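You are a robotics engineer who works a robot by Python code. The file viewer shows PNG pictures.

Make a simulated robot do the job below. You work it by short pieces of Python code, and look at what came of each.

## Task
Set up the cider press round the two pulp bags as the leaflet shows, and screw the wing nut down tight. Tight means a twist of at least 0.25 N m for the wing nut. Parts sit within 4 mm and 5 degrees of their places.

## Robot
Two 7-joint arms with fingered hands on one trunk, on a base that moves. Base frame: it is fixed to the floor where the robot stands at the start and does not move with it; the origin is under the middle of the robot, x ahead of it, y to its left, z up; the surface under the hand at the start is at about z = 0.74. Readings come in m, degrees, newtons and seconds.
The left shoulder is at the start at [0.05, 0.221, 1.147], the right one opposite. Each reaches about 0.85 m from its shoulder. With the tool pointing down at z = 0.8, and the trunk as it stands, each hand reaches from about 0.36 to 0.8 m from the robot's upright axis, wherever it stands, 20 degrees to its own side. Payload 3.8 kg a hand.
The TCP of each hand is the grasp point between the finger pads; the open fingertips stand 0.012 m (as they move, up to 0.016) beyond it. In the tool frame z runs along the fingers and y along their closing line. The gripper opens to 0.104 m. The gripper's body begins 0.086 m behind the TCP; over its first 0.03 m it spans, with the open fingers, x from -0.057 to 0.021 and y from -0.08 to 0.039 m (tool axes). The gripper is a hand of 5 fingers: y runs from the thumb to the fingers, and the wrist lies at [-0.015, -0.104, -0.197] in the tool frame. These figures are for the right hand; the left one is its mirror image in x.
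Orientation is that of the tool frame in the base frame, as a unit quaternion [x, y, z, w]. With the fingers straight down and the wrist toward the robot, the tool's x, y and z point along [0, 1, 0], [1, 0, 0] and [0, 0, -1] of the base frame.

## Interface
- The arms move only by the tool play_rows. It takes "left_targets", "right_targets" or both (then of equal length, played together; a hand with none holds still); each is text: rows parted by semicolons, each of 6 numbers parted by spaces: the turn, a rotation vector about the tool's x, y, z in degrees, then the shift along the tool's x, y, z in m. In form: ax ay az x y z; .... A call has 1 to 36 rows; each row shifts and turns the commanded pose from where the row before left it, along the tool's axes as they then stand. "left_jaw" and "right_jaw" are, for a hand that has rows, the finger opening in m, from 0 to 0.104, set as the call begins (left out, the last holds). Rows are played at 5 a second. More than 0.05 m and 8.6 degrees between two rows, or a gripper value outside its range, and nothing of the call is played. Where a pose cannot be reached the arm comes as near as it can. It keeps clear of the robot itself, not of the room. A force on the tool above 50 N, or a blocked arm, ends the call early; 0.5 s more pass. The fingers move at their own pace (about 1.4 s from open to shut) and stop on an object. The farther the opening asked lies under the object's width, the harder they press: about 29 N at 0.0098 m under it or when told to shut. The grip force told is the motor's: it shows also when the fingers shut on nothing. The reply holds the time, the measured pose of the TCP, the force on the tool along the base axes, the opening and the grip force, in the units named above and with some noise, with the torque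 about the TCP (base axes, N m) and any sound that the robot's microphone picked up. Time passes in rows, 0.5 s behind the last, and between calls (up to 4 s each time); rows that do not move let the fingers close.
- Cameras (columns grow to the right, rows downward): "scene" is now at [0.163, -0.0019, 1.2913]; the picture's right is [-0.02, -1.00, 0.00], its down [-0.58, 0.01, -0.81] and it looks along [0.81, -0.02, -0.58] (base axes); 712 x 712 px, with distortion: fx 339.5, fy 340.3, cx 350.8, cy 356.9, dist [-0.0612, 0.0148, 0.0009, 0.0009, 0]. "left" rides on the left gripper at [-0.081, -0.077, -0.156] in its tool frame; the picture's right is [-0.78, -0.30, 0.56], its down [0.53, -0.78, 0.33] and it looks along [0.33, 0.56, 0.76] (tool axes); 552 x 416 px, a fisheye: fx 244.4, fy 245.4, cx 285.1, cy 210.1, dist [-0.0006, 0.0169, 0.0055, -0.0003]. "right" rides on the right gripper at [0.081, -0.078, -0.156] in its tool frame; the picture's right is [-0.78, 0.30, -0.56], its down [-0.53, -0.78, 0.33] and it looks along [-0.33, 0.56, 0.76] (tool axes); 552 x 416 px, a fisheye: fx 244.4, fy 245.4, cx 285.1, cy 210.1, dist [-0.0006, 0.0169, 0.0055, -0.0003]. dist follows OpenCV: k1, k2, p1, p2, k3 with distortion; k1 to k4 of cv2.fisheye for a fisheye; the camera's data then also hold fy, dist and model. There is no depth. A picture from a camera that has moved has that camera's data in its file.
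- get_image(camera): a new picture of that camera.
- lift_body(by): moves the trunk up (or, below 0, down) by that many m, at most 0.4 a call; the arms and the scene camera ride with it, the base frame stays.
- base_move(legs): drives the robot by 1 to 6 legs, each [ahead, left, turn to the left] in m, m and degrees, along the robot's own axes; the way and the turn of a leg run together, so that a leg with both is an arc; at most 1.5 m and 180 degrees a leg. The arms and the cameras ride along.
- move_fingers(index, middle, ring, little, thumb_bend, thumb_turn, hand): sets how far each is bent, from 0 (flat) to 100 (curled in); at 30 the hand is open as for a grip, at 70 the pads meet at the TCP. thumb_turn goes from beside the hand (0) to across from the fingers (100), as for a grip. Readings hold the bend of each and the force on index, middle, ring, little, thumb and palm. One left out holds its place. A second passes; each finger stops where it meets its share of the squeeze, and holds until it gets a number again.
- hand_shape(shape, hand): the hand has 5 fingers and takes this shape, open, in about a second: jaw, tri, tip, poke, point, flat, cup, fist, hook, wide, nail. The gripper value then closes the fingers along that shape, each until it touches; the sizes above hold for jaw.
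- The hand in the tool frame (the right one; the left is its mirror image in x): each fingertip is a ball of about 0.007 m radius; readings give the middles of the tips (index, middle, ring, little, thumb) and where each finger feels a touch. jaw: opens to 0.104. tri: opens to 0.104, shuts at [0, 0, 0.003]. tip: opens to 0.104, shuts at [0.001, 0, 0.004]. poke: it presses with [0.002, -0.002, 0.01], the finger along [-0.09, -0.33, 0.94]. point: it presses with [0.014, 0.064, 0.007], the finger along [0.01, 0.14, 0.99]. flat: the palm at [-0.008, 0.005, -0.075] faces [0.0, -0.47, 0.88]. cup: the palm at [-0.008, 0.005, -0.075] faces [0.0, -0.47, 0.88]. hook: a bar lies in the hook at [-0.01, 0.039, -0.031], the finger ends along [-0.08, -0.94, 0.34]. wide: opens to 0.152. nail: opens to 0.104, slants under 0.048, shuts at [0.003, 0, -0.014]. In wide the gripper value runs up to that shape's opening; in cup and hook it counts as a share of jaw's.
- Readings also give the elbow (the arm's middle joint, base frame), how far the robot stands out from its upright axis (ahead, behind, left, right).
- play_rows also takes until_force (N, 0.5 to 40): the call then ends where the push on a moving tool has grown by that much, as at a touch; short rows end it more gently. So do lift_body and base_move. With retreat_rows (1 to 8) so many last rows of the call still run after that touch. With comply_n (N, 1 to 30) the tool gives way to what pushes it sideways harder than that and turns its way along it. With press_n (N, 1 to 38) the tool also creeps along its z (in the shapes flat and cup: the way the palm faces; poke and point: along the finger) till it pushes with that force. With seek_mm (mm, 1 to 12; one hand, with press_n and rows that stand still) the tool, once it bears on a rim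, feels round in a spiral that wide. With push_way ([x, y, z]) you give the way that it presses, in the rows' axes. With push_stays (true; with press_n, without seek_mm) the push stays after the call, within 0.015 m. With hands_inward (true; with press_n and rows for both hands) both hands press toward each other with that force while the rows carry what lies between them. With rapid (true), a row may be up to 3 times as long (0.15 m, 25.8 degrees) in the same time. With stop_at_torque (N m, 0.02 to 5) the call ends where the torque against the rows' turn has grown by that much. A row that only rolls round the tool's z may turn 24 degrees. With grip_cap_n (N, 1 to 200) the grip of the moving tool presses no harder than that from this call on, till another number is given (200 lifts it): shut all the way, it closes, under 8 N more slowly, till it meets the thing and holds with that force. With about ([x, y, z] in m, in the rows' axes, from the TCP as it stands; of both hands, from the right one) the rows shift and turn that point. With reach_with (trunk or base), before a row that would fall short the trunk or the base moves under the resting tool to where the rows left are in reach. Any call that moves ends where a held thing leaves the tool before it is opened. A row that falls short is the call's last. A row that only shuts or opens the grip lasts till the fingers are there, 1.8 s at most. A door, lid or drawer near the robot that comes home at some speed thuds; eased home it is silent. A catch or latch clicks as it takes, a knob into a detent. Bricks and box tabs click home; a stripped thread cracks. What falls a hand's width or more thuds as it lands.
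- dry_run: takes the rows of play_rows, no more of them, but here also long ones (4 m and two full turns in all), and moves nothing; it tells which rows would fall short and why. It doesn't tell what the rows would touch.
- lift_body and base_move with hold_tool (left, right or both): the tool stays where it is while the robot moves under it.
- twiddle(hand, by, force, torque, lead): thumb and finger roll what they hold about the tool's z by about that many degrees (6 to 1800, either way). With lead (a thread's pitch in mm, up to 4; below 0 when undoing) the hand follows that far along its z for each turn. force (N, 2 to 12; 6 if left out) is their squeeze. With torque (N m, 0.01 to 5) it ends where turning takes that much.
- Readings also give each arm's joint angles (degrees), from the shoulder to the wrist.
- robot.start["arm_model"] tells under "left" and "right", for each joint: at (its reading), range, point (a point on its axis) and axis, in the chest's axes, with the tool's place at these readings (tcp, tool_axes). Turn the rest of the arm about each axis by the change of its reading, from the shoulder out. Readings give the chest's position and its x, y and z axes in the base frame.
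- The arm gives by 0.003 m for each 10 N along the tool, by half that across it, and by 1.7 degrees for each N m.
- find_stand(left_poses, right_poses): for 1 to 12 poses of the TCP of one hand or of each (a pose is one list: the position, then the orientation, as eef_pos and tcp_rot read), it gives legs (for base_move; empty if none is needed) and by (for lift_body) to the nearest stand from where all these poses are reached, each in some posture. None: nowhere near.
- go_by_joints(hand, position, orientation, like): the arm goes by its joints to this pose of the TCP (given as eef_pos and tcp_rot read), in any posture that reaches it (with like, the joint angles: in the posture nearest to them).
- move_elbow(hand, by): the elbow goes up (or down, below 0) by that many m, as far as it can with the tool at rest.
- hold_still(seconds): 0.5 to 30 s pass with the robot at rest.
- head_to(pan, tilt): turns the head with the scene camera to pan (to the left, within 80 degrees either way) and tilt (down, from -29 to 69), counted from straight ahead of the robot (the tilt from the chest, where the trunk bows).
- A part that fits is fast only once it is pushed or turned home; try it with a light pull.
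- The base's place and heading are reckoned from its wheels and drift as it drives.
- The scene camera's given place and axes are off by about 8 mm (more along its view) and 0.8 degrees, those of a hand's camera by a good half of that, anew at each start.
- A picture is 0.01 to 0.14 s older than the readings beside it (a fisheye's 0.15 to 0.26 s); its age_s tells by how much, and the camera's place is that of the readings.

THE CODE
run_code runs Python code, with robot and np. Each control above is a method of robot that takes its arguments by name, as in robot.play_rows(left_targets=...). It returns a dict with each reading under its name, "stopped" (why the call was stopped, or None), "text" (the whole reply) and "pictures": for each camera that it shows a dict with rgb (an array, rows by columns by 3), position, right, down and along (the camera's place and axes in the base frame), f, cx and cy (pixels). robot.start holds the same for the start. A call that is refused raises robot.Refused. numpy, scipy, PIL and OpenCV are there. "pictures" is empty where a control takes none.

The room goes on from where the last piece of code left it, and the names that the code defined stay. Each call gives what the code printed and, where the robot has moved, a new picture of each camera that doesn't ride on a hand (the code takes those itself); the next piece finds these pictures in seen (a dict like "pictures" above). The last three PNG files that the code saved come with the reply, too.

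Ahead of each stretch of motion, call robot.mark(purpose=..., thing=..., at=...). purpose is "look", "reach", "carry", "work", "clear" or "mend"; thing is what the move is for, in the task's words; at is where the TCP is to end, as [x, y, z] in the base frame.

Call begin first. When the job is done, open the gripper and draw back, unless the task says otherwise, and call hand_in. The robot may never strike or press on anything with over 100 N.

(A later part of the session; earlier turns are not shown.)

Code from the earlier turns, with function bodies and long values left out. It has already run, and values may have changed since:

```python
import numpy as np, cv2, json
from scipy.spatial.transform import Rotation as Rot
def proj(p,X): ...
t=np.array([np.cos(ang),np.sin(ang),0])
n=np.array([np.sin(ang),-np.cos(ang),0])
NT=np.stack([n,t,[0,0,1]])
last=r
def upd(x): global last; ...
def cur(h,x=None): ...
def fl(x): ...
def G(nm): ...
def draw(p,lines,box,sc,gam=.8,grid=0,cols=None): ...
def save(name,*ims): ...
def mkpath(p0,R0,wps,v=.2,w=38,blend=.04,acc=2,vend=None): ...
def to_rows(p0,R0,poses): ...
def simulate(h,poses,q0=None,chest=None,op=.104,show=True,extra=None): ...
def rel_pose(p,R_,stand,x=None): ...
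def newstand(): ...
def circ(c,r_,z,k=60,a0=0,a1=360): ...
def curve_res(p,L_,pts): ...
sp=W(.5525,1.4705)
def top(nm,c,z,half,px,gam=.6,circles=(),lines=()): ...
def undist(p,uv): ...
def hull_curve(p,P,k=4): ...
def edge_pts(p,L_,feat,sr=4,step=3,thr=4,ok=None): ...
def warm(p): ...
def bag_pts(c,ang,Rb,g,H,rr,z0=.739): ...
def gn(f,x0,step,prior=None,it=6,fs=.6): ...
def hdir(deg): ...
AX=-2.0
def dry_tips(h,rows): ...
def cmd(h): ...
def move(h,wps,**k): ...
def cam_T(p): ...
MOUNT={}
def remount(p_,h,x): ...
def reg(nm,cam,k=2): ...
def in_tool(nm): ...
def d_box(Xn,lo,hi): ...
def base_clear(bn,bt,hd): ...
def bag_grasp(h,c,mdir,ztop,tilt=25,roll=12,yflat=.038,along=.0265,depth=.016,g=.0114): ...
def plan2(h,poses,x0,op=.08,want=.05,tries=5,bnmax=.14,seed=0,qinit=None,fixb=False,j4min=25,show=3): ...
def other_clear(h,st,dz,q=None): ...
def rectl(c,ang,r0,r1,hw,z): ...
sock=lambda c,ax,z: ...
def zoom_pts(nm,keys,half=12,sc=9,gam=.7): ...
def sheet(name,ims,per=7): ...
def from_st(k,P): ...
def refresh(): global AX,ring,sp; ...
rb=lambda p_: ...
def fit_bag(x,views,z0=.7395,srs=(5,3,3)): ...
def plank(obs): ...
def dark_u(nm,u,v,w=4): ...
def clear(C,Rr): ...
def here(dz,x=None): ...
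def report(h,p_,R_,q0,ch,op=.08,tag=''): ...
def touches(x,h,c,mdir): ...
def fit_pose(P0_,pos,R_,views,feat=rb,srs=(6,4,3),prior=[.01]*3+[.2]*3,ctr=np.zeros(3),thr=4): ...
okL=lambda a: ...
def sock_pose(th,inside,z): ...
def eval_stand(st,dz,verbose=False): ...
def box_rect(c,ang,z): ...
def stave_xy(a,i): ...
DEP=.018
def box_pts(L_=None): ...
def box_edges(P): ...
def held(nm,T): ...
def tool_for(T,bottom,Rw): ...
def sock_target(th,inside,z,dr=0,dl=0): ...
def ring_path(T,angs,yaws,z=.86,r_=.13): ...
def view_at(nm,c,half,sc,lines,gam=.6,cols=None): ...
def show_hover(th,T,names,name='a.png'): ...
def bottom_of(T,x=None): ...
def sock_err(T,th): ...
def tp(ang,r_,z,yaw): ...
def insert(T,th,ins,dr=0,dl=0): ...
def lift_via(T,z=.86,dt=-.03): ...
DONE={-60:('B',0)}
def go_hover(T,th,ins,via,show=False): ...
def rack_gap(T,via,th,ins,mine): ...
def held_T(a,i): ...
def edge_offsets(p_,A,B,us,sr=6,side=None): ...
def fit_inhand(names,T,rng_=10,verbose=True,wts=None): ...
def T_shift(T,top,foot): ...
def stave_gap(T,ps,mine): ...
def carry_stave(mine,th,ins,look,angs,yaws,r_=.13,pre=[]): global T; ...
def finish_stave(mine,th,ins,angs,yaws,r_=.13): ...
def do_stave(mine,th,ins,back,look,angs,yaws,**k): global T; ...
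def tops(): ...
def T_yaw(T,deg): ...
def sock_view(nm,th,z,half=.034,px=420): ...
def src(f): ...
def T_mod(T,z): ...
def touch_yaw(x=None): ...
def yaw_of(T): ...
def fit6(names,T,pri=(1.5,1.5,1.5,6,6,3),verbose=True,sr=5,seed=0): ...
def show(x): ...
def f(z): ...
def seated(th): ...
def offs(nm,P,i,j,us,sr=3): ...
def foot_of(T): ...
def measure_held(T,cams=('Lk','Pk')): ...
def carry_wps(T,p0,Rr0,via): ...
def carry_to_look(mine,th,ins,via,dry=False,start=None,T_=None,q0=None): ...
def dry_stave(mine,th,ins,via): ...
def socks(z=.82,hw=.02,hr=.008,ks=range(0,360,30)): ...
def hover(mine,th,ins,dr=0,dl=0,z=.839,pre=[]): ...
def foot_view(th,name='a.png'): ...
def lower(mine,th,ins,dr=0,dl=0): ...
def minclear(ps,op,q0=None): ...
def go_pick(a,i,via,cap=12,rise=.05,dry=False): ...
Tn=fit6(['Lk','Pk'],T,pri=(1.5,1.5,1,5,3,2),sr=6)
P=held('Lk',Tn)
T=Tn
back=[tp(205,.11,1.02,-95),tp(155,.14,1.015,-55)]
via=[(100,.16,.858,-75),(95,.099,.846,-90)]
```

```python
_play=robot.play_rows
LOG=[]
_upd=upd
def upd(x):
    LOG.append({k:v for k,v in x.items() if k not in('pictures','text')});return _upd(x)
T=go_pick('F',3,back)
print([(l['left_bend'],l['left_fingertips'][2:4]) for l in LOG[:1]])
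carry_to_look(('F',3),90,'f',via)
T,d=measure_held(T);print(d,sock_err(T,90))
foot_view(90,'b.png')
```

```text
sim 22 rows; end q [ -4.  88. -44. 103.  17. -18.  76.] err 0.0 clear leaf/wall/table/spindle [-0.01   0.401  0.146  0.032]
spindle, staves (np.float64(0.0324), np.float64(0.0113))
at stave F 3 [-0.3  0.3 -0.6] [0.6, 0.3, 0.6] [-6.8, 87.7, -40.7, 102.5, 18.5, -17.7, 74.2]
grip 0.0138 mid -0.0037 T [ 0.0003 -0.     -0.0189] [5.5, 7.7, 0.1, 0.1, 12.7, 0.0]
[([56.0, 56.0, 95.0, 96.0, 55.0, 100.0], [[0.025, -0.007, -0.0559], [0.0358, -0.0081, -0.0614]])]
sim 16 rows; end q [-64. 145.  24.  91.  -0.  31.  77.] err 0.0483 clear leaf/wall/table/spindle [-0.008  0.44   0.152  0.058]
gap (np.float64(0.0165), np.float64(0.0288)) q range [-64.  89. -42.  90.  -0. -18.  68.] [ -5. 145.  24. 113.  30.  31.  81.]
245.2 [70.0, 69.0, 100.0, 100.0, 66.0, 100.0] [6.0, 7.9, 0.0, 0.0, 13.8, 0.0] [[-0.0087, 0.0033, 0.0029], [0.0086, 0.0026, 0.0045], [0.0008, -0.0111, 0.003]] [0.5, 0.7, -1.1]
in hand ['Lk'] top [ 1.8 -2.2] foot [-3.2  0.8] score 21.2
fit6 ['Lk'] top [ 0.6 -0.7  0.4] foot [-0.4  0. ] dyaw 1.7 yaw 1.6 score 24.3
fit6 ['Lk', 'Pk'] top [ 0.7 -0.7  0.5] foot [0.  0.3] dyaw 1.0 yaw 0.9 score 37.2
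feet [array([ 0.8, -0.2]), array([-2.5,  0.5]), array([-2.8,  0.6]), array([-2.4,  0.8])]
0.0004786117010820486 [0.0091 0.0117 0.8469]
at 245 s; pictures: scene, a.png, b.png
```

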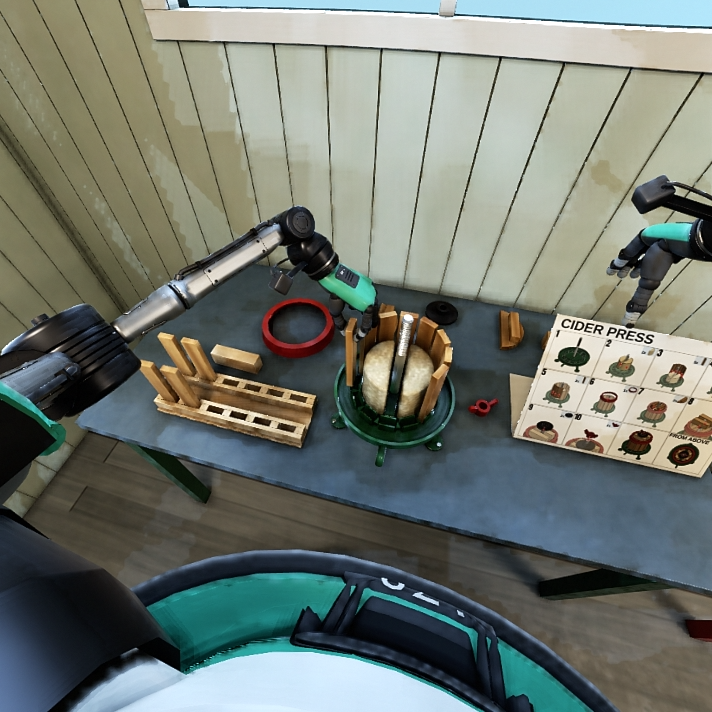

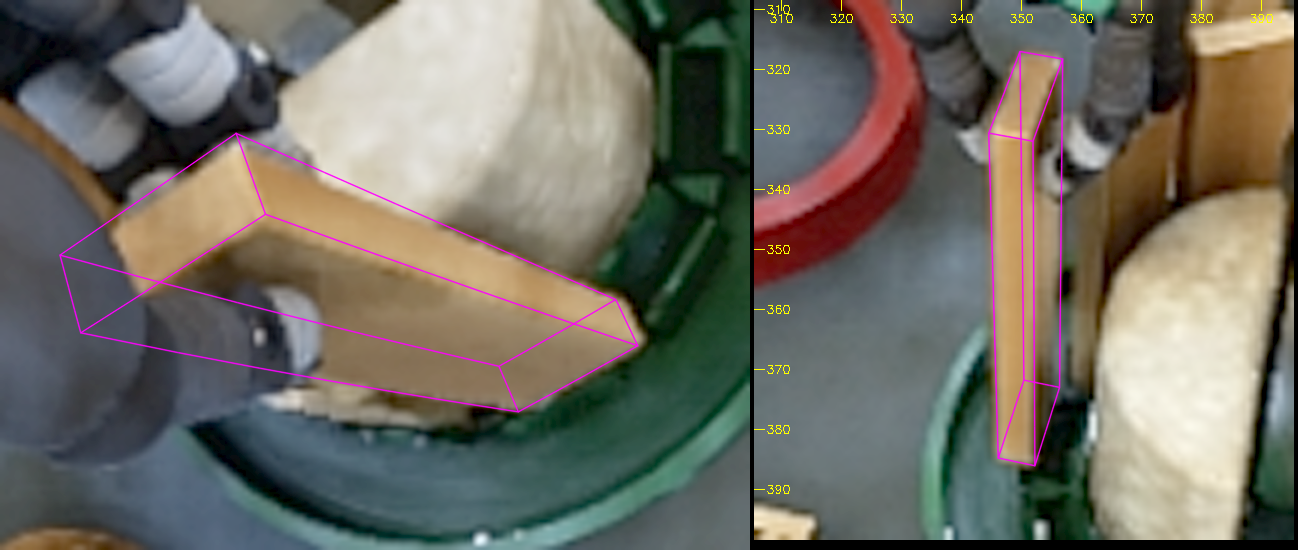

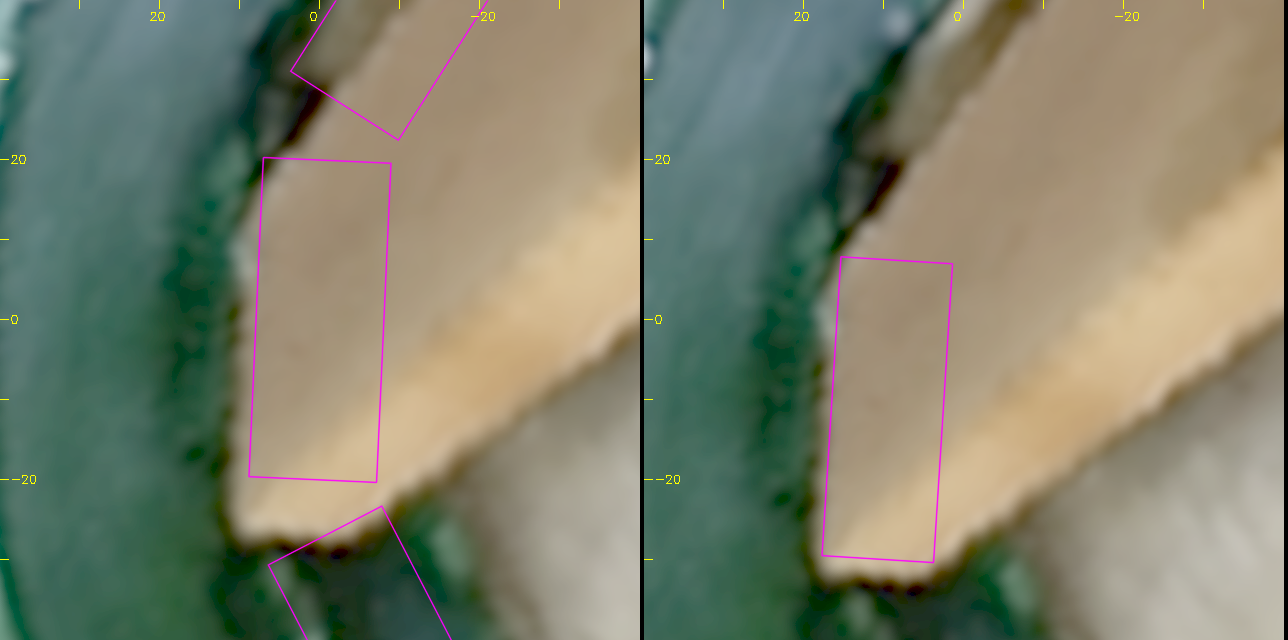

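```python
reg('Lk','left',3);reg('Pk','scene',2)
Tn=fit6(['Lk'],T,pri=(1.5,1.5,2,3,3,2),sr=5);print(foot_of(Tn),foot_of(T),sock_err(Tn,90))
Tm=fit6(['Lk','Pk'],T,pri=(1.5,1.5,2,3,3,2),sr=5);print(foot_of(Tm),sock_err(Tm,90))
P=held('Lk',Tn);c_=sp*[1,1,0]+hdir(AX+125)*.075
save('a.png',top('Lk',c_,.82,.07,720,lines=socks(),gam=.45),draw(G('Lk'),box_edges(P),(275,205,385,295),8,gam=.7))
print(last['left_joint angles'])
```

```text
fit6 ['Lk'] top [ 0.3 -0.1  0.4] foot [-0.5 -0. ] dyaw 1.0 yaw 1.9 score 25.1
[-0.0029  0.0008  0.1519] [-0.0024  0.0008  0.1515] [0.0091 0.0121 0.8465]
fit6 ['Lk', 'Pk'] top [ 0.5 -0.1  0.6] foot [-0.3  0.2] dyaw 0.1 yaw 1.0 score 38.0
[-0.0027  0.001   0.152 ] [0.0089 0.0119 0.8464]
[42.5, 35.7, -42.4, 76.0, 83.8, -76.2, -65.1]
at 245 s; pictures: a.png
```

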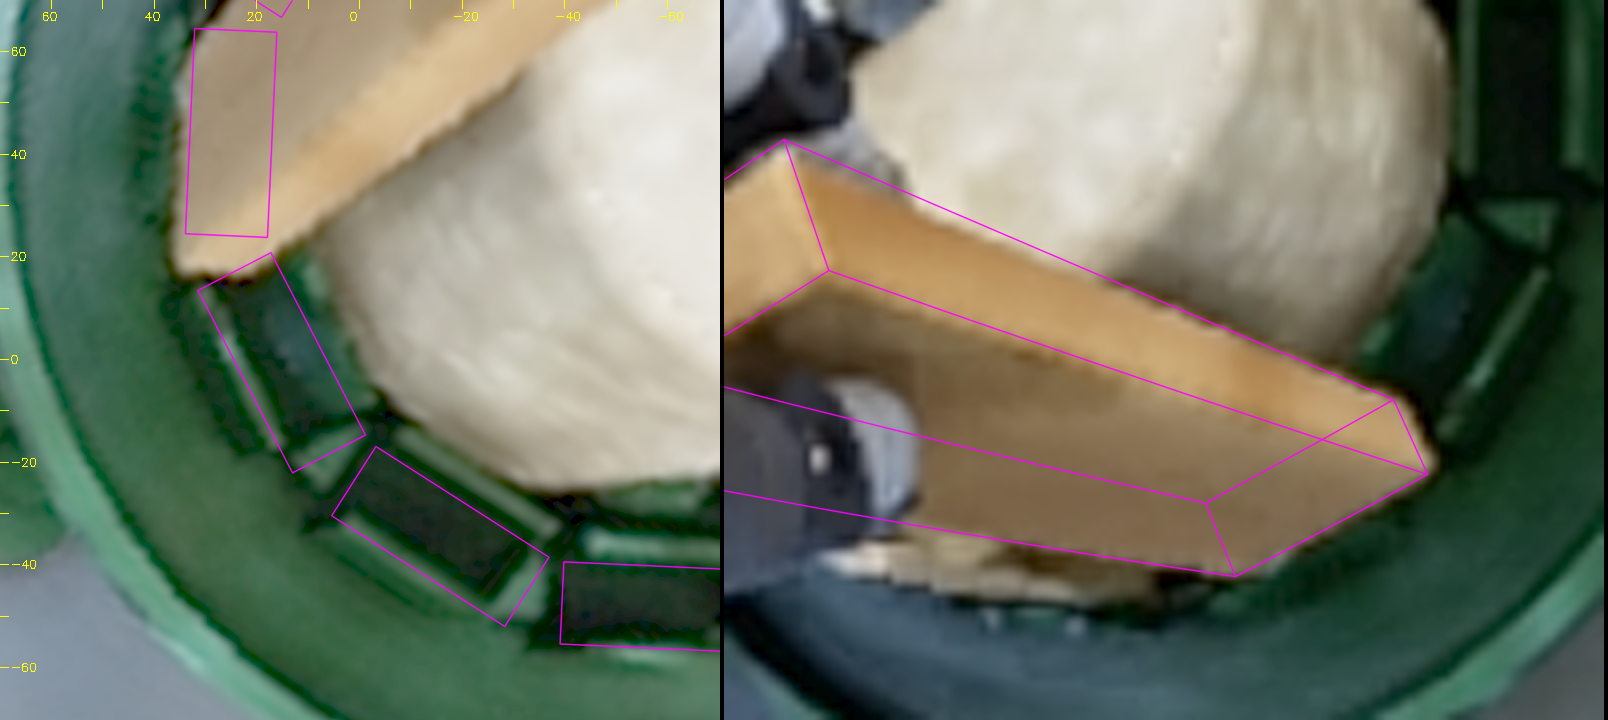

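```python
pc,Rc_=cmd('left');out=[]
for k in range(8):
    r_=robot.get_image(camera='left');p_=r_['pictures']['left'];a,b=cam_T(p_)
    out.append(np.r_[NT@(a-(pc+Rc_@MOUNT['left'][0]))*1e3,np.degrees(NT@Rot.from_matrix(b@(Rc_@MOUNT['left'][1]).T).as_rotvec())])
print([k for k in r_ if k!='pictures'],r_.get('time_s'),p_.get('age_s'));print(np.array(out).round(2))
a,b=cur('left');print(NT@(a-pc)*1e3,np.degrees(NT@Rot.from_matrix(b@Rc_.T).as_rotvec()))
```

```text
['stopped', 'text', 'taken'] None 0.227
[[-1.67  0.34  2.16 -0.06 -0.24 -0.08]
 [-1.67  0.34  2.16 -0.06 -0.24 -0.08]
 [-1.67  0.34  2.16 -0.06 -0.24 -0.08]
 [-1.67  0.34  2.16 -0.06 -0.24 -0.08]
 [-1.67  0.34  2.16 -0.06 -0.24 -0.08]
 [-1.67  0.34  2.16 -0.06 -0.24 -0.08]
 [-1.67  0.34  2.16 -0.06 -0.24 -0.08]
 [-1.67  0.34  2.16 -0.06 -0.24 -0.08]]
[ 0.2453 -0.4026  1.5297] [ 0.1493 -0.2272 -0.0284]
at 245 s; pictures: scene
```

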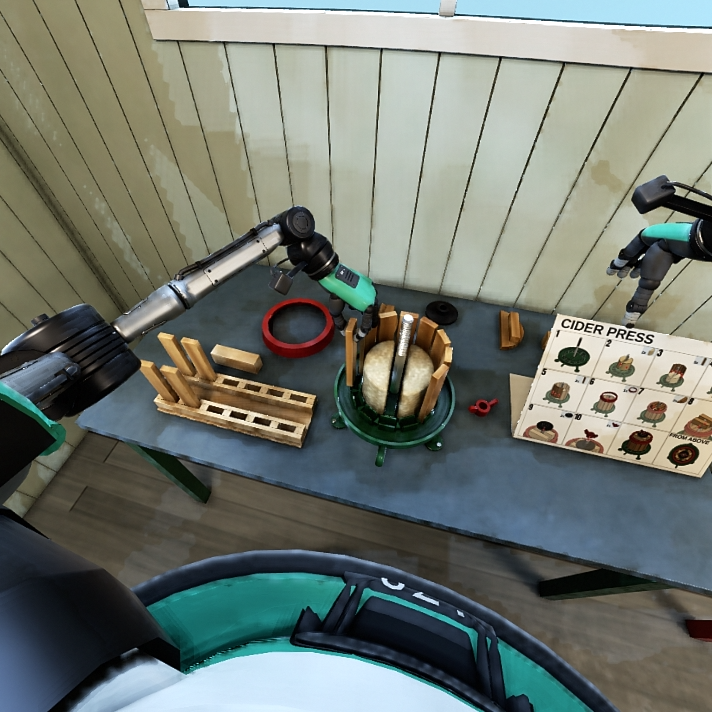

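```python
x=upd(robot.hold_still(seconds=.5));show(x)
a,b=cur('left');print(NT@(a-pc)*1e3,np.degrees(NT@Rot.from_matrix(b@Rc_.T).as_rotvec()))
reg('Lk','left',2);reg('Pk','scene',2)
Tn=fit6(['Lk'],T,pri=(1.5,1.5,2,3,3,2),sr=5);print(foot_of(Tn),foot_of(T),sock_err(Tn,90))
Tm=fit6(['Lk','Pk'],T,pri=(1.5,1.5,2,3,3,2),sr=5);print(foot_of(Tm),sock_err(Tm,90))
P=held('Lk',Tn);c_=sp*[1,1,0]+hdir(AX+125)*.075
save('a.png',top('Lk',c_,.82,.07,720,lines=socks(),gam=.45),draw(G('Lk'),box_edges(P),(275,205,385,295),8,gam=.7))
```

```text
245.7 [70.0, 69.0, 100.0, 100.0, 65.0, 100.0] [6.0, 7.8, 0.0, 0.0, 13.8, 0.0] [[-0.0092, 0.0038, 0.0031], [0.0086, 0.0029, 0.0041], [0.0008, -0.0102, 0.0021]] [-1.0, 0.6, -0.5]
[ 0.1339 -2.7345  3.8297] [ 0.1493 -0.2272 -0.0284]
fit6 ['Lk'] top [ 0.2 -0.9  0.8] foot [-0.2 -0.9] dyaw 0.0 yaw 0.9 score 25.8
[-0.0026 -0.      0.1523] [-0.0024  0.0008  0.1515] [0.0076 0.0118 0.8484]
fit6 ['Lk', 'Pk'] top [ 0.1 -1.   0.8] foot [-0.9 -1.7] dyaw -0.0 yaw 0.8 score 38.7
[-0.0033 -0.0008  0.1523] [0.0084 0.0125 0.8484]
at 246 s; pictures: scene, a.png
```

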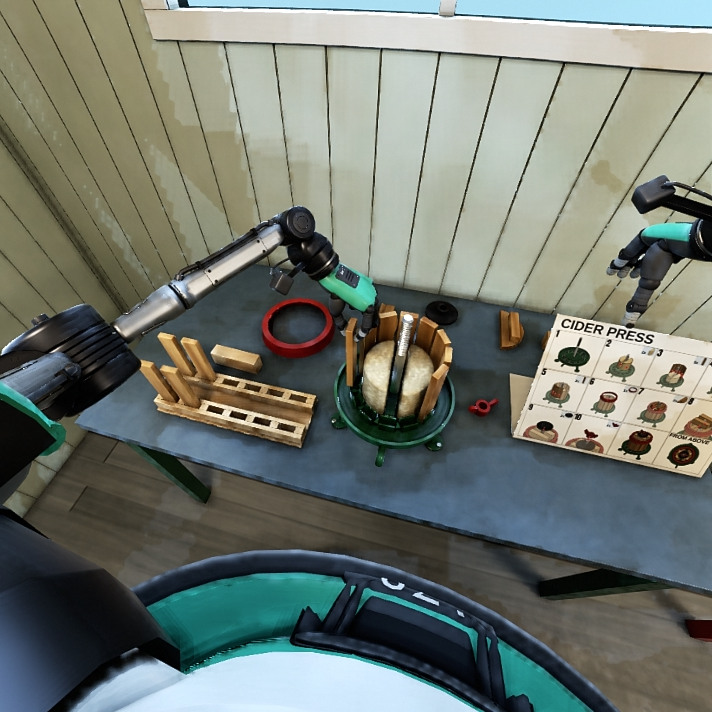

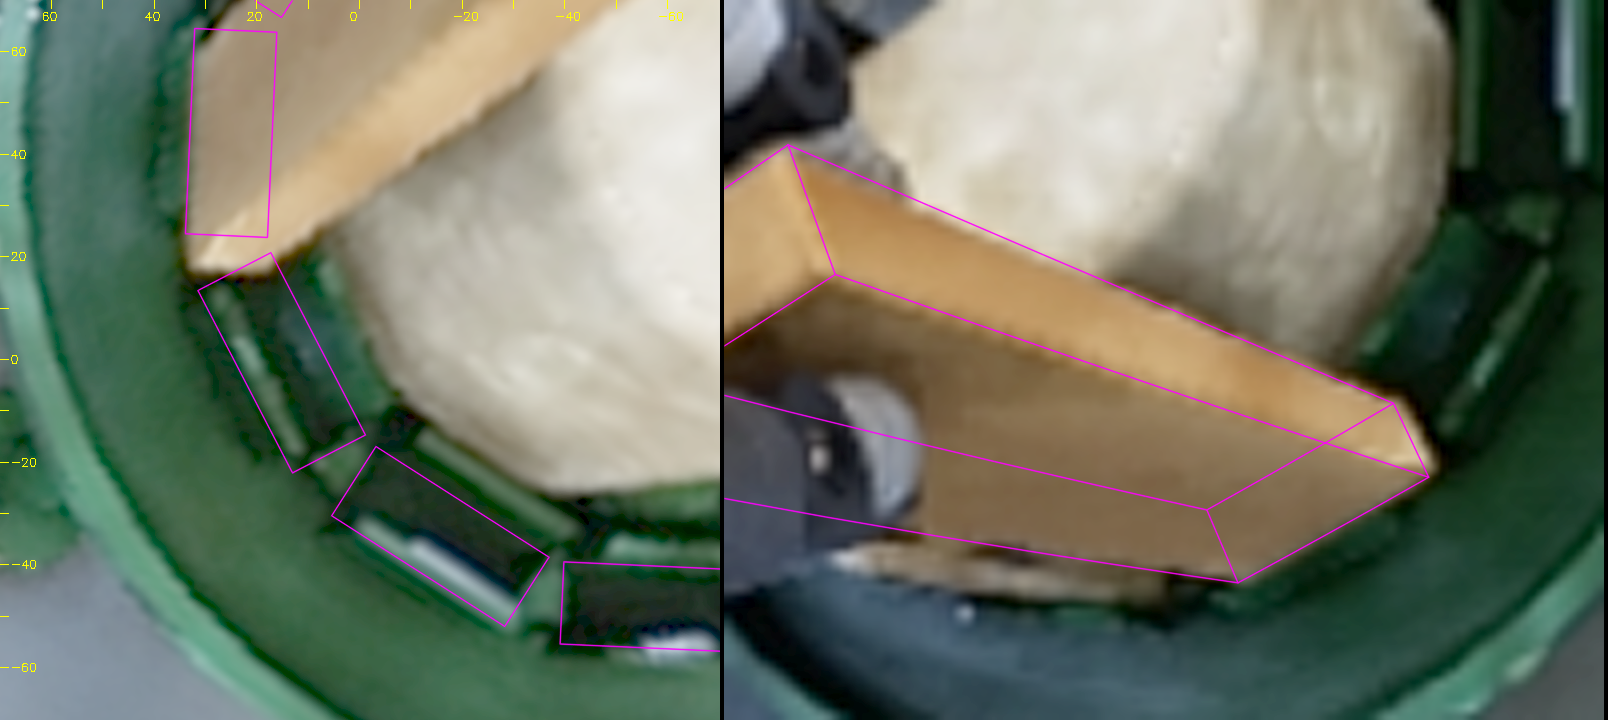

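```python
q_old=last['left_joint angles']
x=upd(robot.hold_still(seconds=1.));show(x);print(q_old,x['left_joint angles'],x['chest position'])
a,b=cur('left');pc,Rc_=cmd('left');print(NT@(a-pc)*1e3,np.degrees(NT@Rot.from_matrix(b@Rc_.T).as_rotvec()))
reg('Lk','left',2);reg('Pk','scene',2)
Tn=fit6(['Lk'],T,pri=(1.5,1.5,2,3,3,2),sr=5);print(foot_of(Tn),foot_of(T),sock_err(Tn,90))
Tm=fit6(['Lk','Pk'],T,pri=(1.5,1.5,2,3,3,2),sr=5);print(foot_of(Tm),sock_err(Tm,90))
P=held('Lk',Tn);c_=sp*[1,1,0]+hdir(AX+125)*.075
save('a.png',top('Lk',c_,.82,.07,720,lines=socks(),gam=.45),draw(G('Lk'),box_edges(P),(275,205,385,295),8,gam=.7))
```

```text
246.7 [70.0, 69.0, 100.0, 100.0, 65.0, 100.0] [6.0, 7.8, 0.0, 0.0, 13.7, 0.0] [[-0.0096, 0.0039, 0.0029], [0.0088, 0.0035, 0.0054], [0.0013, -0.0117, 0.0029]] [0.3, 0.0, -0.8]
[42.5, 35.7, -42.4, 76.1, 83.8, -76.1, -65.0] [42.5, 35.7, -42.3, 76.1, 83.8, -76.1, -65.0] [1.0259, 1.0626, 1.3655]
[ 0.0135 -2.7484  3.81  ] [ 0.0421 -0.2675 -0.0282]
fit6 ['Lk'] top [ 0.3 -0.7  0.8] foot [-0.2 -0.7] dyaw 0.4 yaw 1.2 score 26.1
[-0.0026  0.0002  0.1523] [-0.0024  0.0008  0.1515] [0.0072 0.0117 0.8484]
fit6 ['Lk', 'Pk'] top [ 0.1 -0.9  0.6] foot [-1.2 -1.8] dyaw 0.2 yaw 1.1 score 38.9
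[-0.0036 -0.001   0.1521] [0.0083 0.0127 0.8486]
at 247 s; pictures: scene, a.png
```

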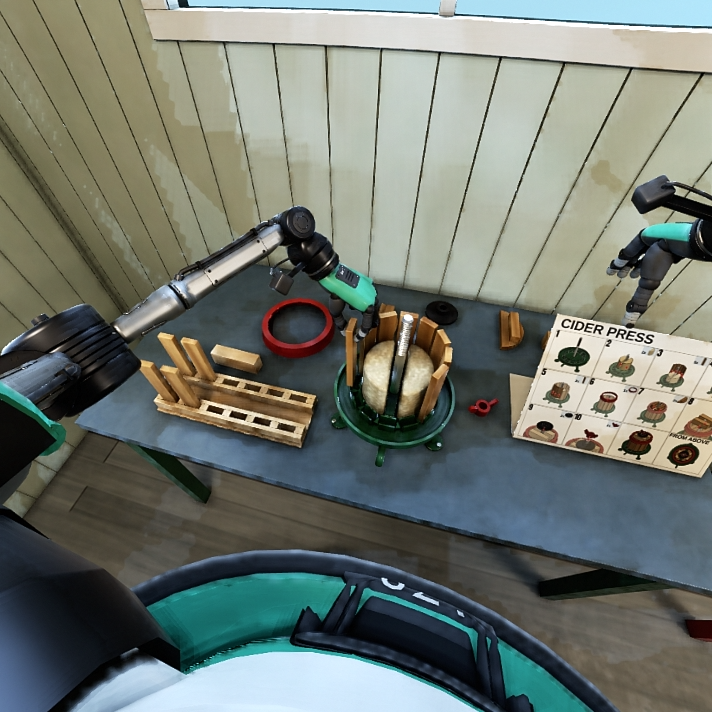

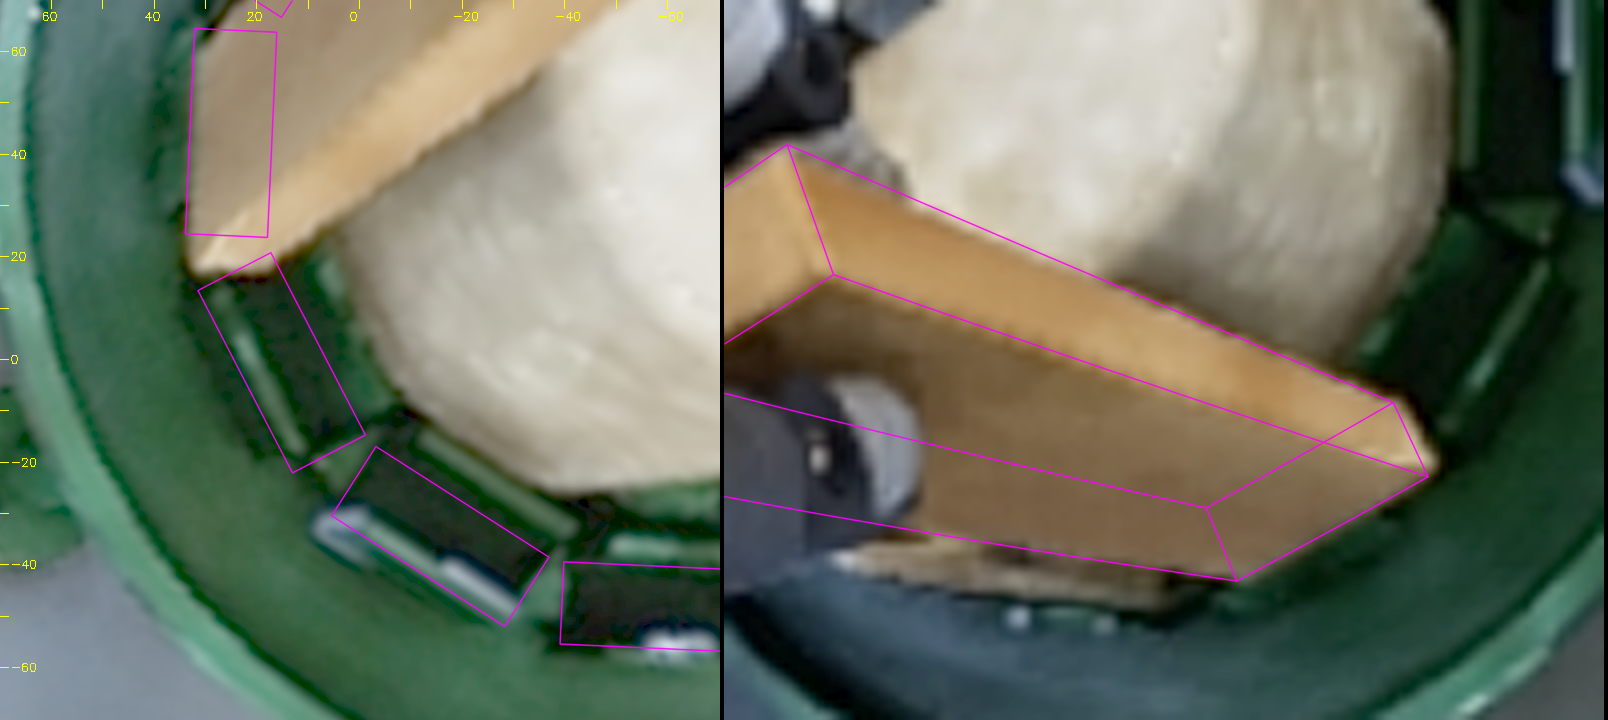

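```python
T=T_mod(Tn,[0,0,0,-.8,-.3,0])
def hover(mine,th,ins,dr=0,dl=0,z=.838,pre=[]):
    p0,Rr0=cmd('left');wps=pre+[tool_for(T,*sock_target(th,ins,z,dr,dl))];v=[.15]*(len(wps)-1)+[.06]
    ps=mkpath(p0,Rr0,wps,v,w=41);simulate('left',ps,op=.014);g=stave_gap(T,ps,mine);assert g[0]>.002 and g[1]>.012,g
    x=move('left',wps,v=v,w=41,start=(p0,Rr0),quiet=True,still=1);assert not x['stopped'],x['stopped']
    print('gap',g,'hover',sock_err(T,th),x['left_contact_force'],x['left_joint angles'])
def rtop(nm,th,z,lines,half=(.045,.025),k=9000,gam=.45):
    """plane z seen from above; picture's right = +theta, up = outward"""
    e=hdir(AX+th);f_=hdir(AX+th+90);c=sp*[1,1,0]+e*.0885+[0,0,z];w_,h_=int(2*half[0]*k),int(2*half[1]*k)
    U,V=np.meshgrid((np.arange(w_)-w_/2+.5)/k,-(np.arange(h_)-h_/2+.5)/k);uv=proj(G(nm),(c+U[...,None]*f_+V[...,None]*e).reshape(-1,3)).reshape(h_,w_,2).astype(np.float32)
    im=cv2.remap(G(nm)['rgb'],uv[...,0],uv[...,1],cv2.INTER_CUBIC);im=np.ascontiguousarray((255*(im/255.)**gam).astype(np.uint8))
    for l in lines: cv2.polylines(im,[(np.stack([(l-c)@f_*k+w_/2-.5,-(l-c)@e*k+h_/2-.5],1)*16).astype(np.int32)],False,(255,0,255),1,cv2.LINE_AA,4)
    for v in range(-40,41,5):
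        x_=int(v/1e3*k+w_/2);cv2.line(im,(x_,0),(x_,10),(255,255,0),1);cv2.putText(im,str(v),(x_-10,24),0,.4,(255,255,0),1)
    return im
def foot_view(th,name='a.png',new=True):
    if new: reg('Lk','left',3)
    P=held('Lk',T);zf=P[1::2,2].mean()
    sheet(name,[rtop('Lk',th,.82,socks()),rtop('Lk',th,.82,[],gam=.35),rtop('Lk',th,zf,[P[[1,3,7,5,1]]],gam=.8),rtop('Lk',th,zf,[],gam=.8)],2)
hover(('F',3),90,'f',0,-.002);foot_view(90)
```

```text
sim 4 rows; end q [ 43.  34. -44.  76.  81. -73. -64.] err 0.0 clear leaf/wall/table/spindle [0.112 0.415 0.238 0.024]
gap (np.float64(0.0041), np.float64(0.3364)) hover [-0.0008 -0.0018  0.8393] [0.6, -0.4, -1.1] [42.8, 33.9, -43.5, 75.4, 80.8, -73.4, -63.8]
at 248 s; pictures: scene, a.png
```

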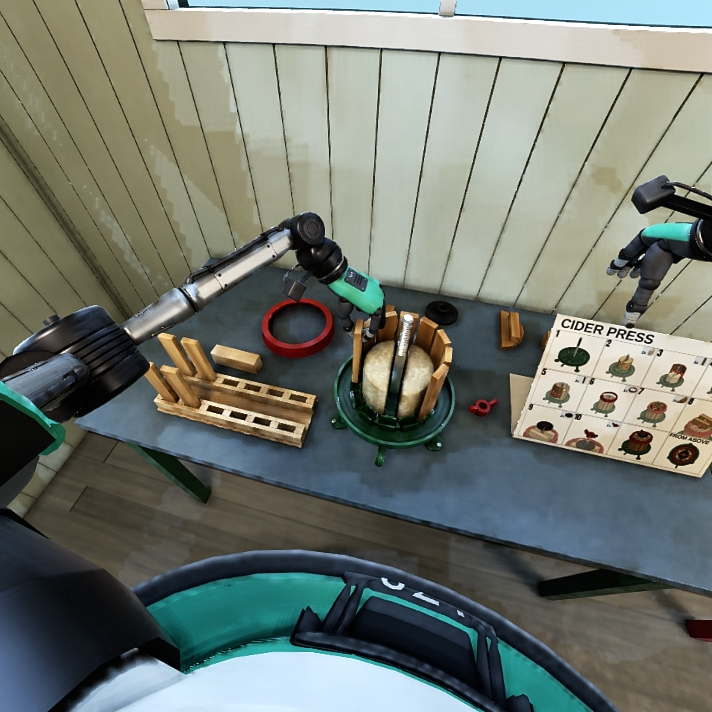

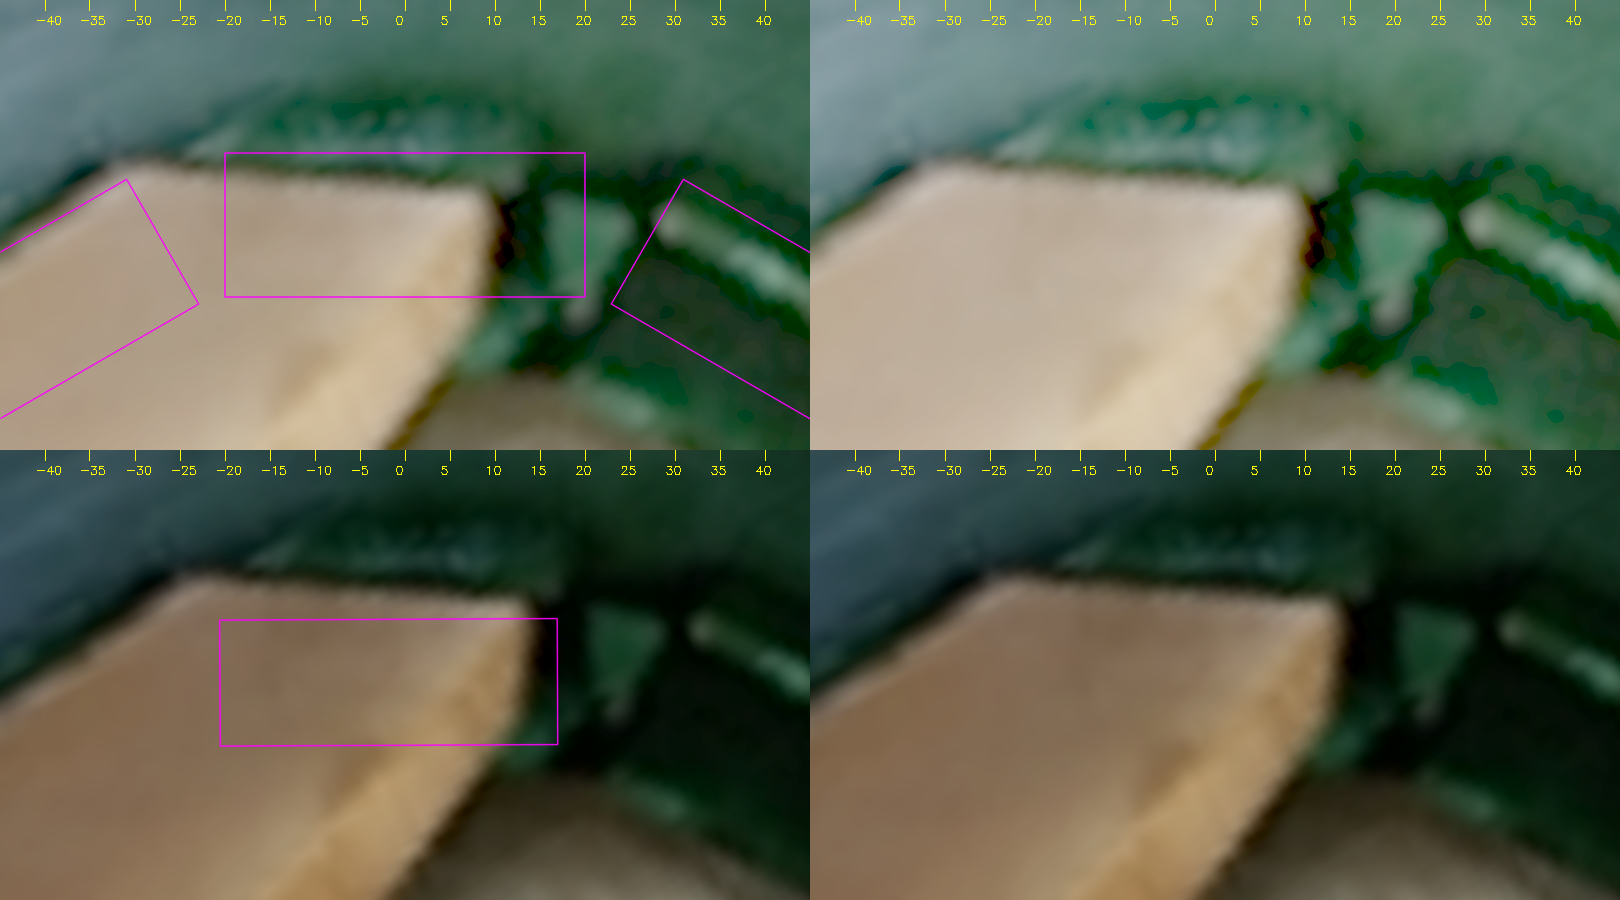

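```python
show(last);reg('Pk','scene',2)
T1=T_mod(T,[0,0,0,3.2,-3.7,4.5])
for T0_ in (T1,T_mod(T,[0,0,0,3.2,-3.7,-4.5])):
    Tn=fit6(['Lk'],T0_,pri=(1.5,1.5,1.5,2,2,3),sr=5);print(foot_of(Tn),sock_err(Tn,90))
Tm=fit6(['Lk','Pk'],Tn,pri=(1,1,1,2,2,2),sr=4);print(foot_of(Tm),sock_err(Tm,90))
P=held('Lk',Tm)
save('a.png',rtop('Lk',90,P[1::2,2].mean(),[P[[1,3,7,5,1]]],gam=.8),draw(G('Lk'),box_edges(P),(245,205,385,295),6,gam=.7))
```

```text
247.8 [69.0, 69.0, 100.0, 100.0, 65.0, 100.0] [6.3, 7.1, 0.0, 0.1, 13.4, 0.1] [[-0.0082, 0.0045, 0.0048], [0.0089, 0.0029, 0.0054], [0.0015, -0.0114, 0.003]] [0.6, -0.4, -1.1]
fit6 ['Lk'] top [ 0.3  0.3 -0.3] foot [-0.8  0.2] dyaw -5.6 yaw 0.1 score 23.1
[-0.001  -0.0037  0.1521] [ 0.0027 -0.0042  0.8396]
fit6 ['Lk'] top [-0.8  0.   0.3] foot [ 0.4 -0.3] dyaw -0.5 yaw -3.8 score 24.9
[ 0.0001 -0.0041  0.1527] [ 0.0032 -0.0053  0.8391]
fit6 ['Lk', 'Pk'] top [-0.2  0.  -0. ] foot [-0.  -0.4] dyaw -0.7 yaw -4.5 score 38.3
[ 0.0001 -0.0046  0.1527] [ 0.0037 -0.0053  0.8391]
at 248 s; pictures: a.png
```

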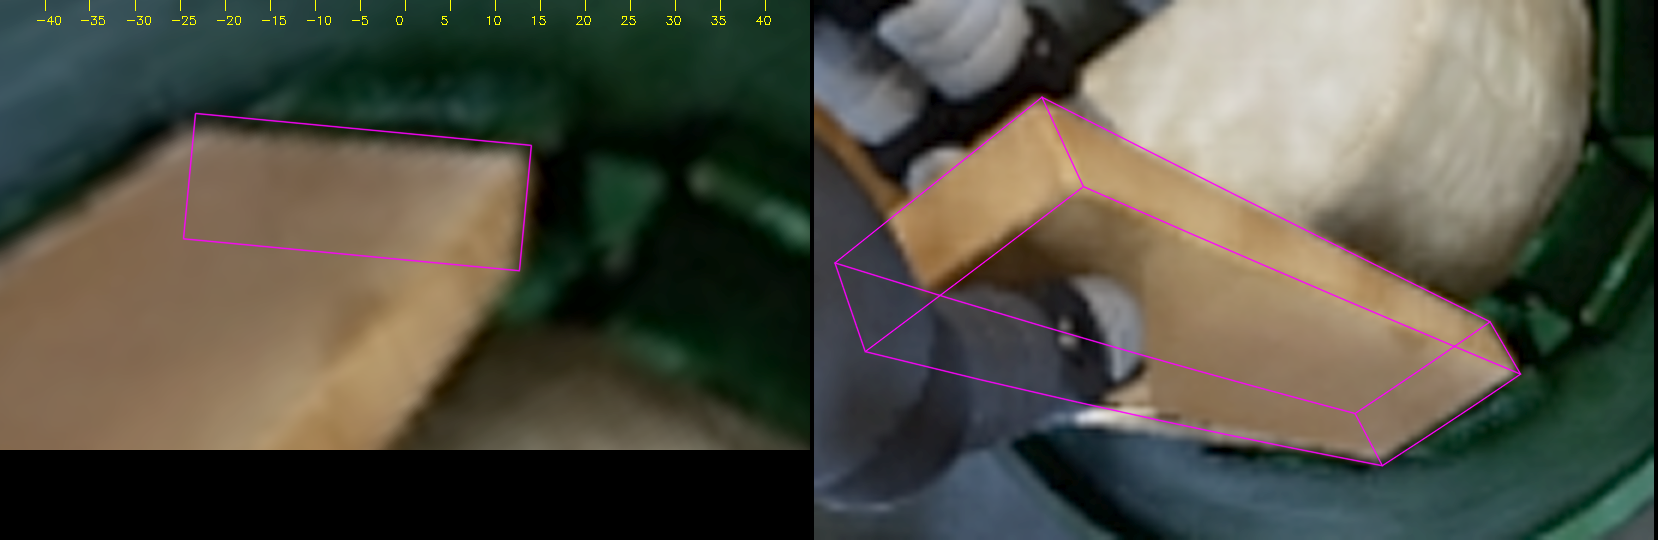

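```python
T=T_mod(Tn,[0,0,0,0,.3,0])
def lower(mine,th,ins,dr=0,dl=0):
    x=move('left',[tool_for(T,*sock_target(th,ins,z_,dr,dl)) for z_ in (.835,.802)],v=.025,acc=0,until_force=3.5,quiet=True)
    e=sock_err(T,th);print('inserted',th,e,x['left_contact_force'],x['left_finger forces'],(x['stopped'] or '')[:20])
    ok=e[2]<.812
    if ok:
        reg('Lk','left',1);Tn=fit6(['Lk'],T,pri=(1,1,3,1,1,1),sr=4);print('foot by picture',sock_err(Tn,th))
        DONE[th]=mine
    return ok
print(lower(('F',3),90,'f',-.001,-.0027));show(last)
```

```text
inserted 90 [-0.0018 -0.0042  0.8067] [0.5, 0.2, 0.3] [6.1, 7.5, 0.0, 0.1, 13.6, 0.1] stopped in row 8 (le
fit6 ['Lk'] top [ 0.4 -0.2 -0.3] foot [ 0.3 -0.4] dyaw 0.0 yaw -3.7 score 24.5
foot by picture [-0.0014 -0.0045  0.807 ]
True
250.2 [69.0, 69.0, 100.0, 100.0, 64.0, 100.0] [6.1, 7.5, 0.0, 0.1, 13.6, 0.1] [[-0.0082, 0.003, 0.0039], [0.0089, 0.0032, 0.0052], [0.001, -0.0106, 0.0029]] [0.5, 0.2, 0.3]
at 250 s; pictures: scene
```

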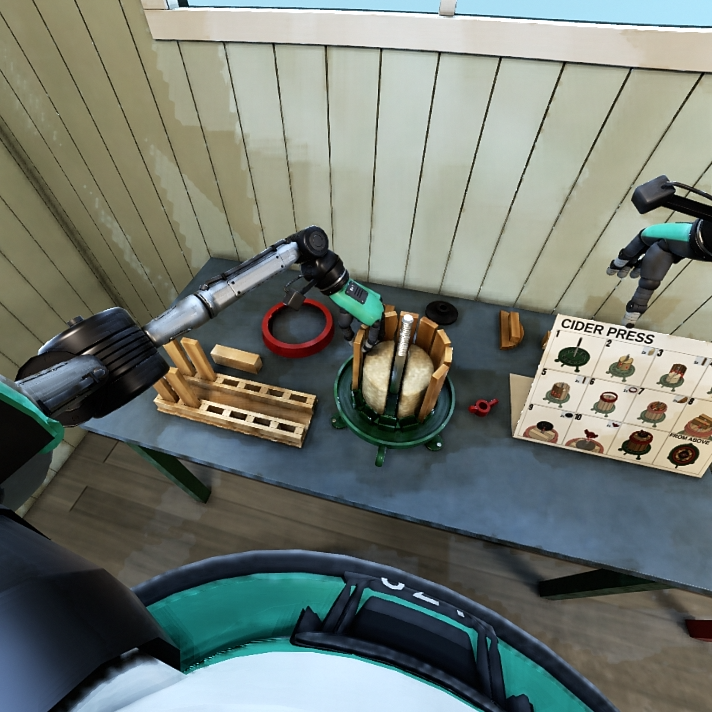

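```python
OFF=.0025*n-.0004*t
def off(th): return OFF@hdir(AX+th),OFF@hdir(AX+th+90)
def reach_ok(h,p0,Rr0,ps):
    r_=robot.dry_run(**{h+'_targets':';'.join(to_rows(p0,Rr0,ps))});return r_['text']
def carry_to_hover(mine,th,via,dr=.002,dl=.002,z=.842):
    o=off(th);p0,Rr0=cmd('left');wps=carry_wps(T,p0,Rr0,via)+[tool_for(T,*sock_target(th,'f',z,o[0]+dr,o[1]+dl))];v=[.12]+[.2]*(len(wps)-2)+[.1]
    ps=mkpath(p0,Rr0,wps,v,w=41);Q=simulate('left',ps,op=.014);g=stave_gap(T,ps[3:],mine);tx=reach_ok('left',p0,Rr0,ps);print('gap',g,tx[:150])
    assert g[0]>.004 and g[1]>.012,g
    assert 'short' not in tx[:150] or 'no row' in tx[:150].lower(),tx
    robot.mark(purpose='carry',thing='stave',at=fl(tool_for(T,*sock_target(th,'f',.809,*o))[0]))
    x=move('left',wps,v=v,w=41,start=(p0,Rr0),quiet=True,still=1);assert not x['stopped'],x['stopped'];show(x)
    a,b=cur('left');print('track',(NT@(a-wps[-1][0])*1e3).round(1),x['left_joint angles'])
print(robot.dry_run(left_targets='0 0 0 0 0 -0.02')['text'][:400])
go_pick('B',4,[],dry=True)
```

```text
every row is in reach
left fingertips at the last pose, as now bent (base frame): [[1.466, 0.73, 0.974], [1.477, 0.718, 0.974], [1.496, 0.714, 1.045], [1.505, 0.706, 1.05], [1.49, 0.739, 0.976]]
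sim 17 rows; end q [ -1.  69. -22.  80.  67. -27.   6.] err 0.0 clear leaf/wall/table/spindle [-0.008  0.406  0.146  0.028]
spindle, staves (np.float64(0.0278), np.float64(0.0093))
at 250 s; pictures: scene
```

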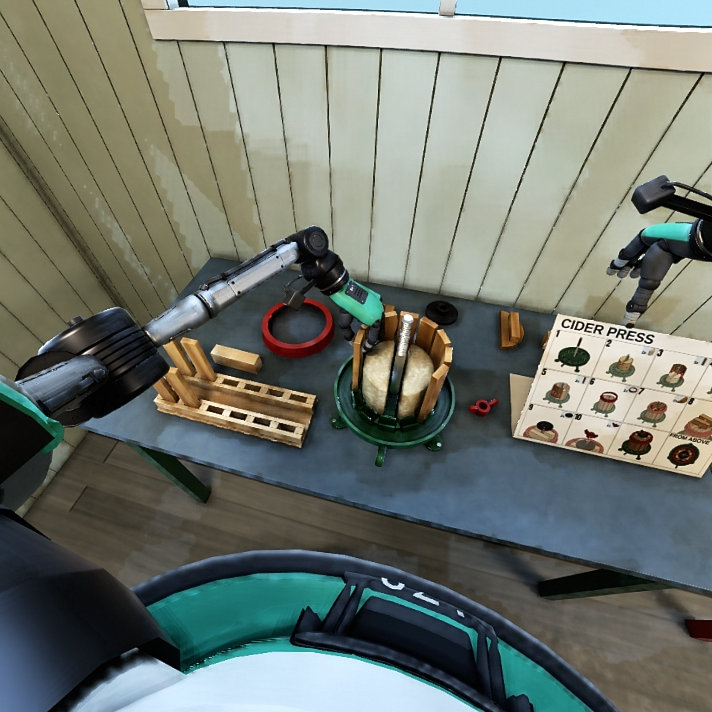

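```python
def carry_to_hover(mine,th,via,dr=.002,dl=.002,z=.842):
    o=off(th);p0,Rr0=cmd('left');wps=carry_wps(T,p0,Rr0,via)+[tool_for(T,*sock_target(th,'f',z,o[0]+dr,o[1]+dl))];v=[.12]+[.2]*(len(wps)-2)+[.1]
    ps=mkpath(p0,Rr0,wps,v,w=41);Q=simulate('left',ps,op=.014);g=stave_gap(T,ps[3:],mine);tx=reach_ok('left',p0,Rr0,ps);print('gap',g,tx[:22])
    assert g[0]>.004 and g[1]>.012,g
    assert tx.startswith('every row'),tx
    robot.mark(purpose='carry',thing='stave',at=fl(tool_for(T,*sock_target(th,'f',.809,*o))[0]))
    x=move('left',wps,v=v,w=41,start=(p0,Rr0),quiet=True,still=1);assert not x['stopped'],x['stopped'];show(x)
    a,b=cur('left');print('track',(NT@(a-wps[-1][0])*1e3).round(1),x['left_joint angles'])
def measure_f(th):
    global T
    reg('Lk','left',3);reg('Pk','scene',1)
    Ta=fit_inhand(['Lk'],T);Tb=fit6(['Lk'],Ta,pri=(1,1,1,2,2,3),sr=5);Tc=fit6(['Lk','Pk'],Ta,pri=(1,1,1,2,2,3),sr=5)
    print('feet',[(foot_of(a)[:2]*1e3).round(1) for a in (T,Ta,Tb,Tc)]);T=Tb;print('foot at',sock_err(T,th),'expected slot',np.round(off(th),4));foot_view(th,new=False)
T=go_pick('B',4,[],rise=.056)
carry_to_hover(('B',4),120,[(122,.125,.856,-60)])
measure_f(120)
```

```text
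sim 17 rows; end q [ -1.  69. -23.  80.  67. -27.   6.] err 0.0 clear leaf/wall/table/spindle [-0.008  0.404  0.146  0.025]
spindle, staves (np.float64(0.0251), np.float64(0.0133))
at stave B 4 [-0.2 -1.6 -0.2] [-0.6, -0.3, 0.3] [-1.4, 68.3, -22.1, 79.7, 67.0, -27.5, 5.5]
grip 0.0137 mid -0.0027 T [ 0.0018 -0.0001 -0.0186] [5.4, 5.6, 0.2, 0.0, 10.8, 0.1]
sim 16 rows; end q [ 29.  43. -41. 100.  63. -60. -21.] err 0.0 clear leaf/wall/table/spindle [-0.008  0.452  0.153  0.029]
gap (np.float64(0.0061), np.float64(0.0305)) every row is in reach

261.1 [70.0, 69.0, 100.0, 100.0, 64.0, 100.0] [5.7, 6.2, 0.1, 0.1, 11.7, 0.1] [[-0.0081, 0.0033, 0.0038], [0.0086, 0.0034, 0.003], [-0.0004, -0.0098, 0.0031]] [-0.1, 0.4, -0.1]
track [-0.9  0.4 -1.9] [28.6, 42.8, -39.8, 100.1, 63.2, -60.9, -21.9]
in hand ['Lk'] top [ 1.5 -3. ] foot [-3. -7.] score 19.7
fit6 ['Lk'] top [-0.2 -0.7  0.4] foot [-0.3  0.4] dyaw 0.2 yaw 0.2 score 24.4
fit6 ['Lk', 'Pk'] top [-0.1 -0.7  0.5] foot [-0.3  0.5] dyaw 0.0 yaw -0.0 score 36.0
feet [array([ 1.8, -0.1]), array([-1.2, -7.1]), array([-1.5, -6.8]), array([-1.5, -6.6])]
foot at [0.0084 0.0042 0.8398] expected slot [-0.0015 -0.002 ]
at 261 s; pictures: scene, a.png
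```

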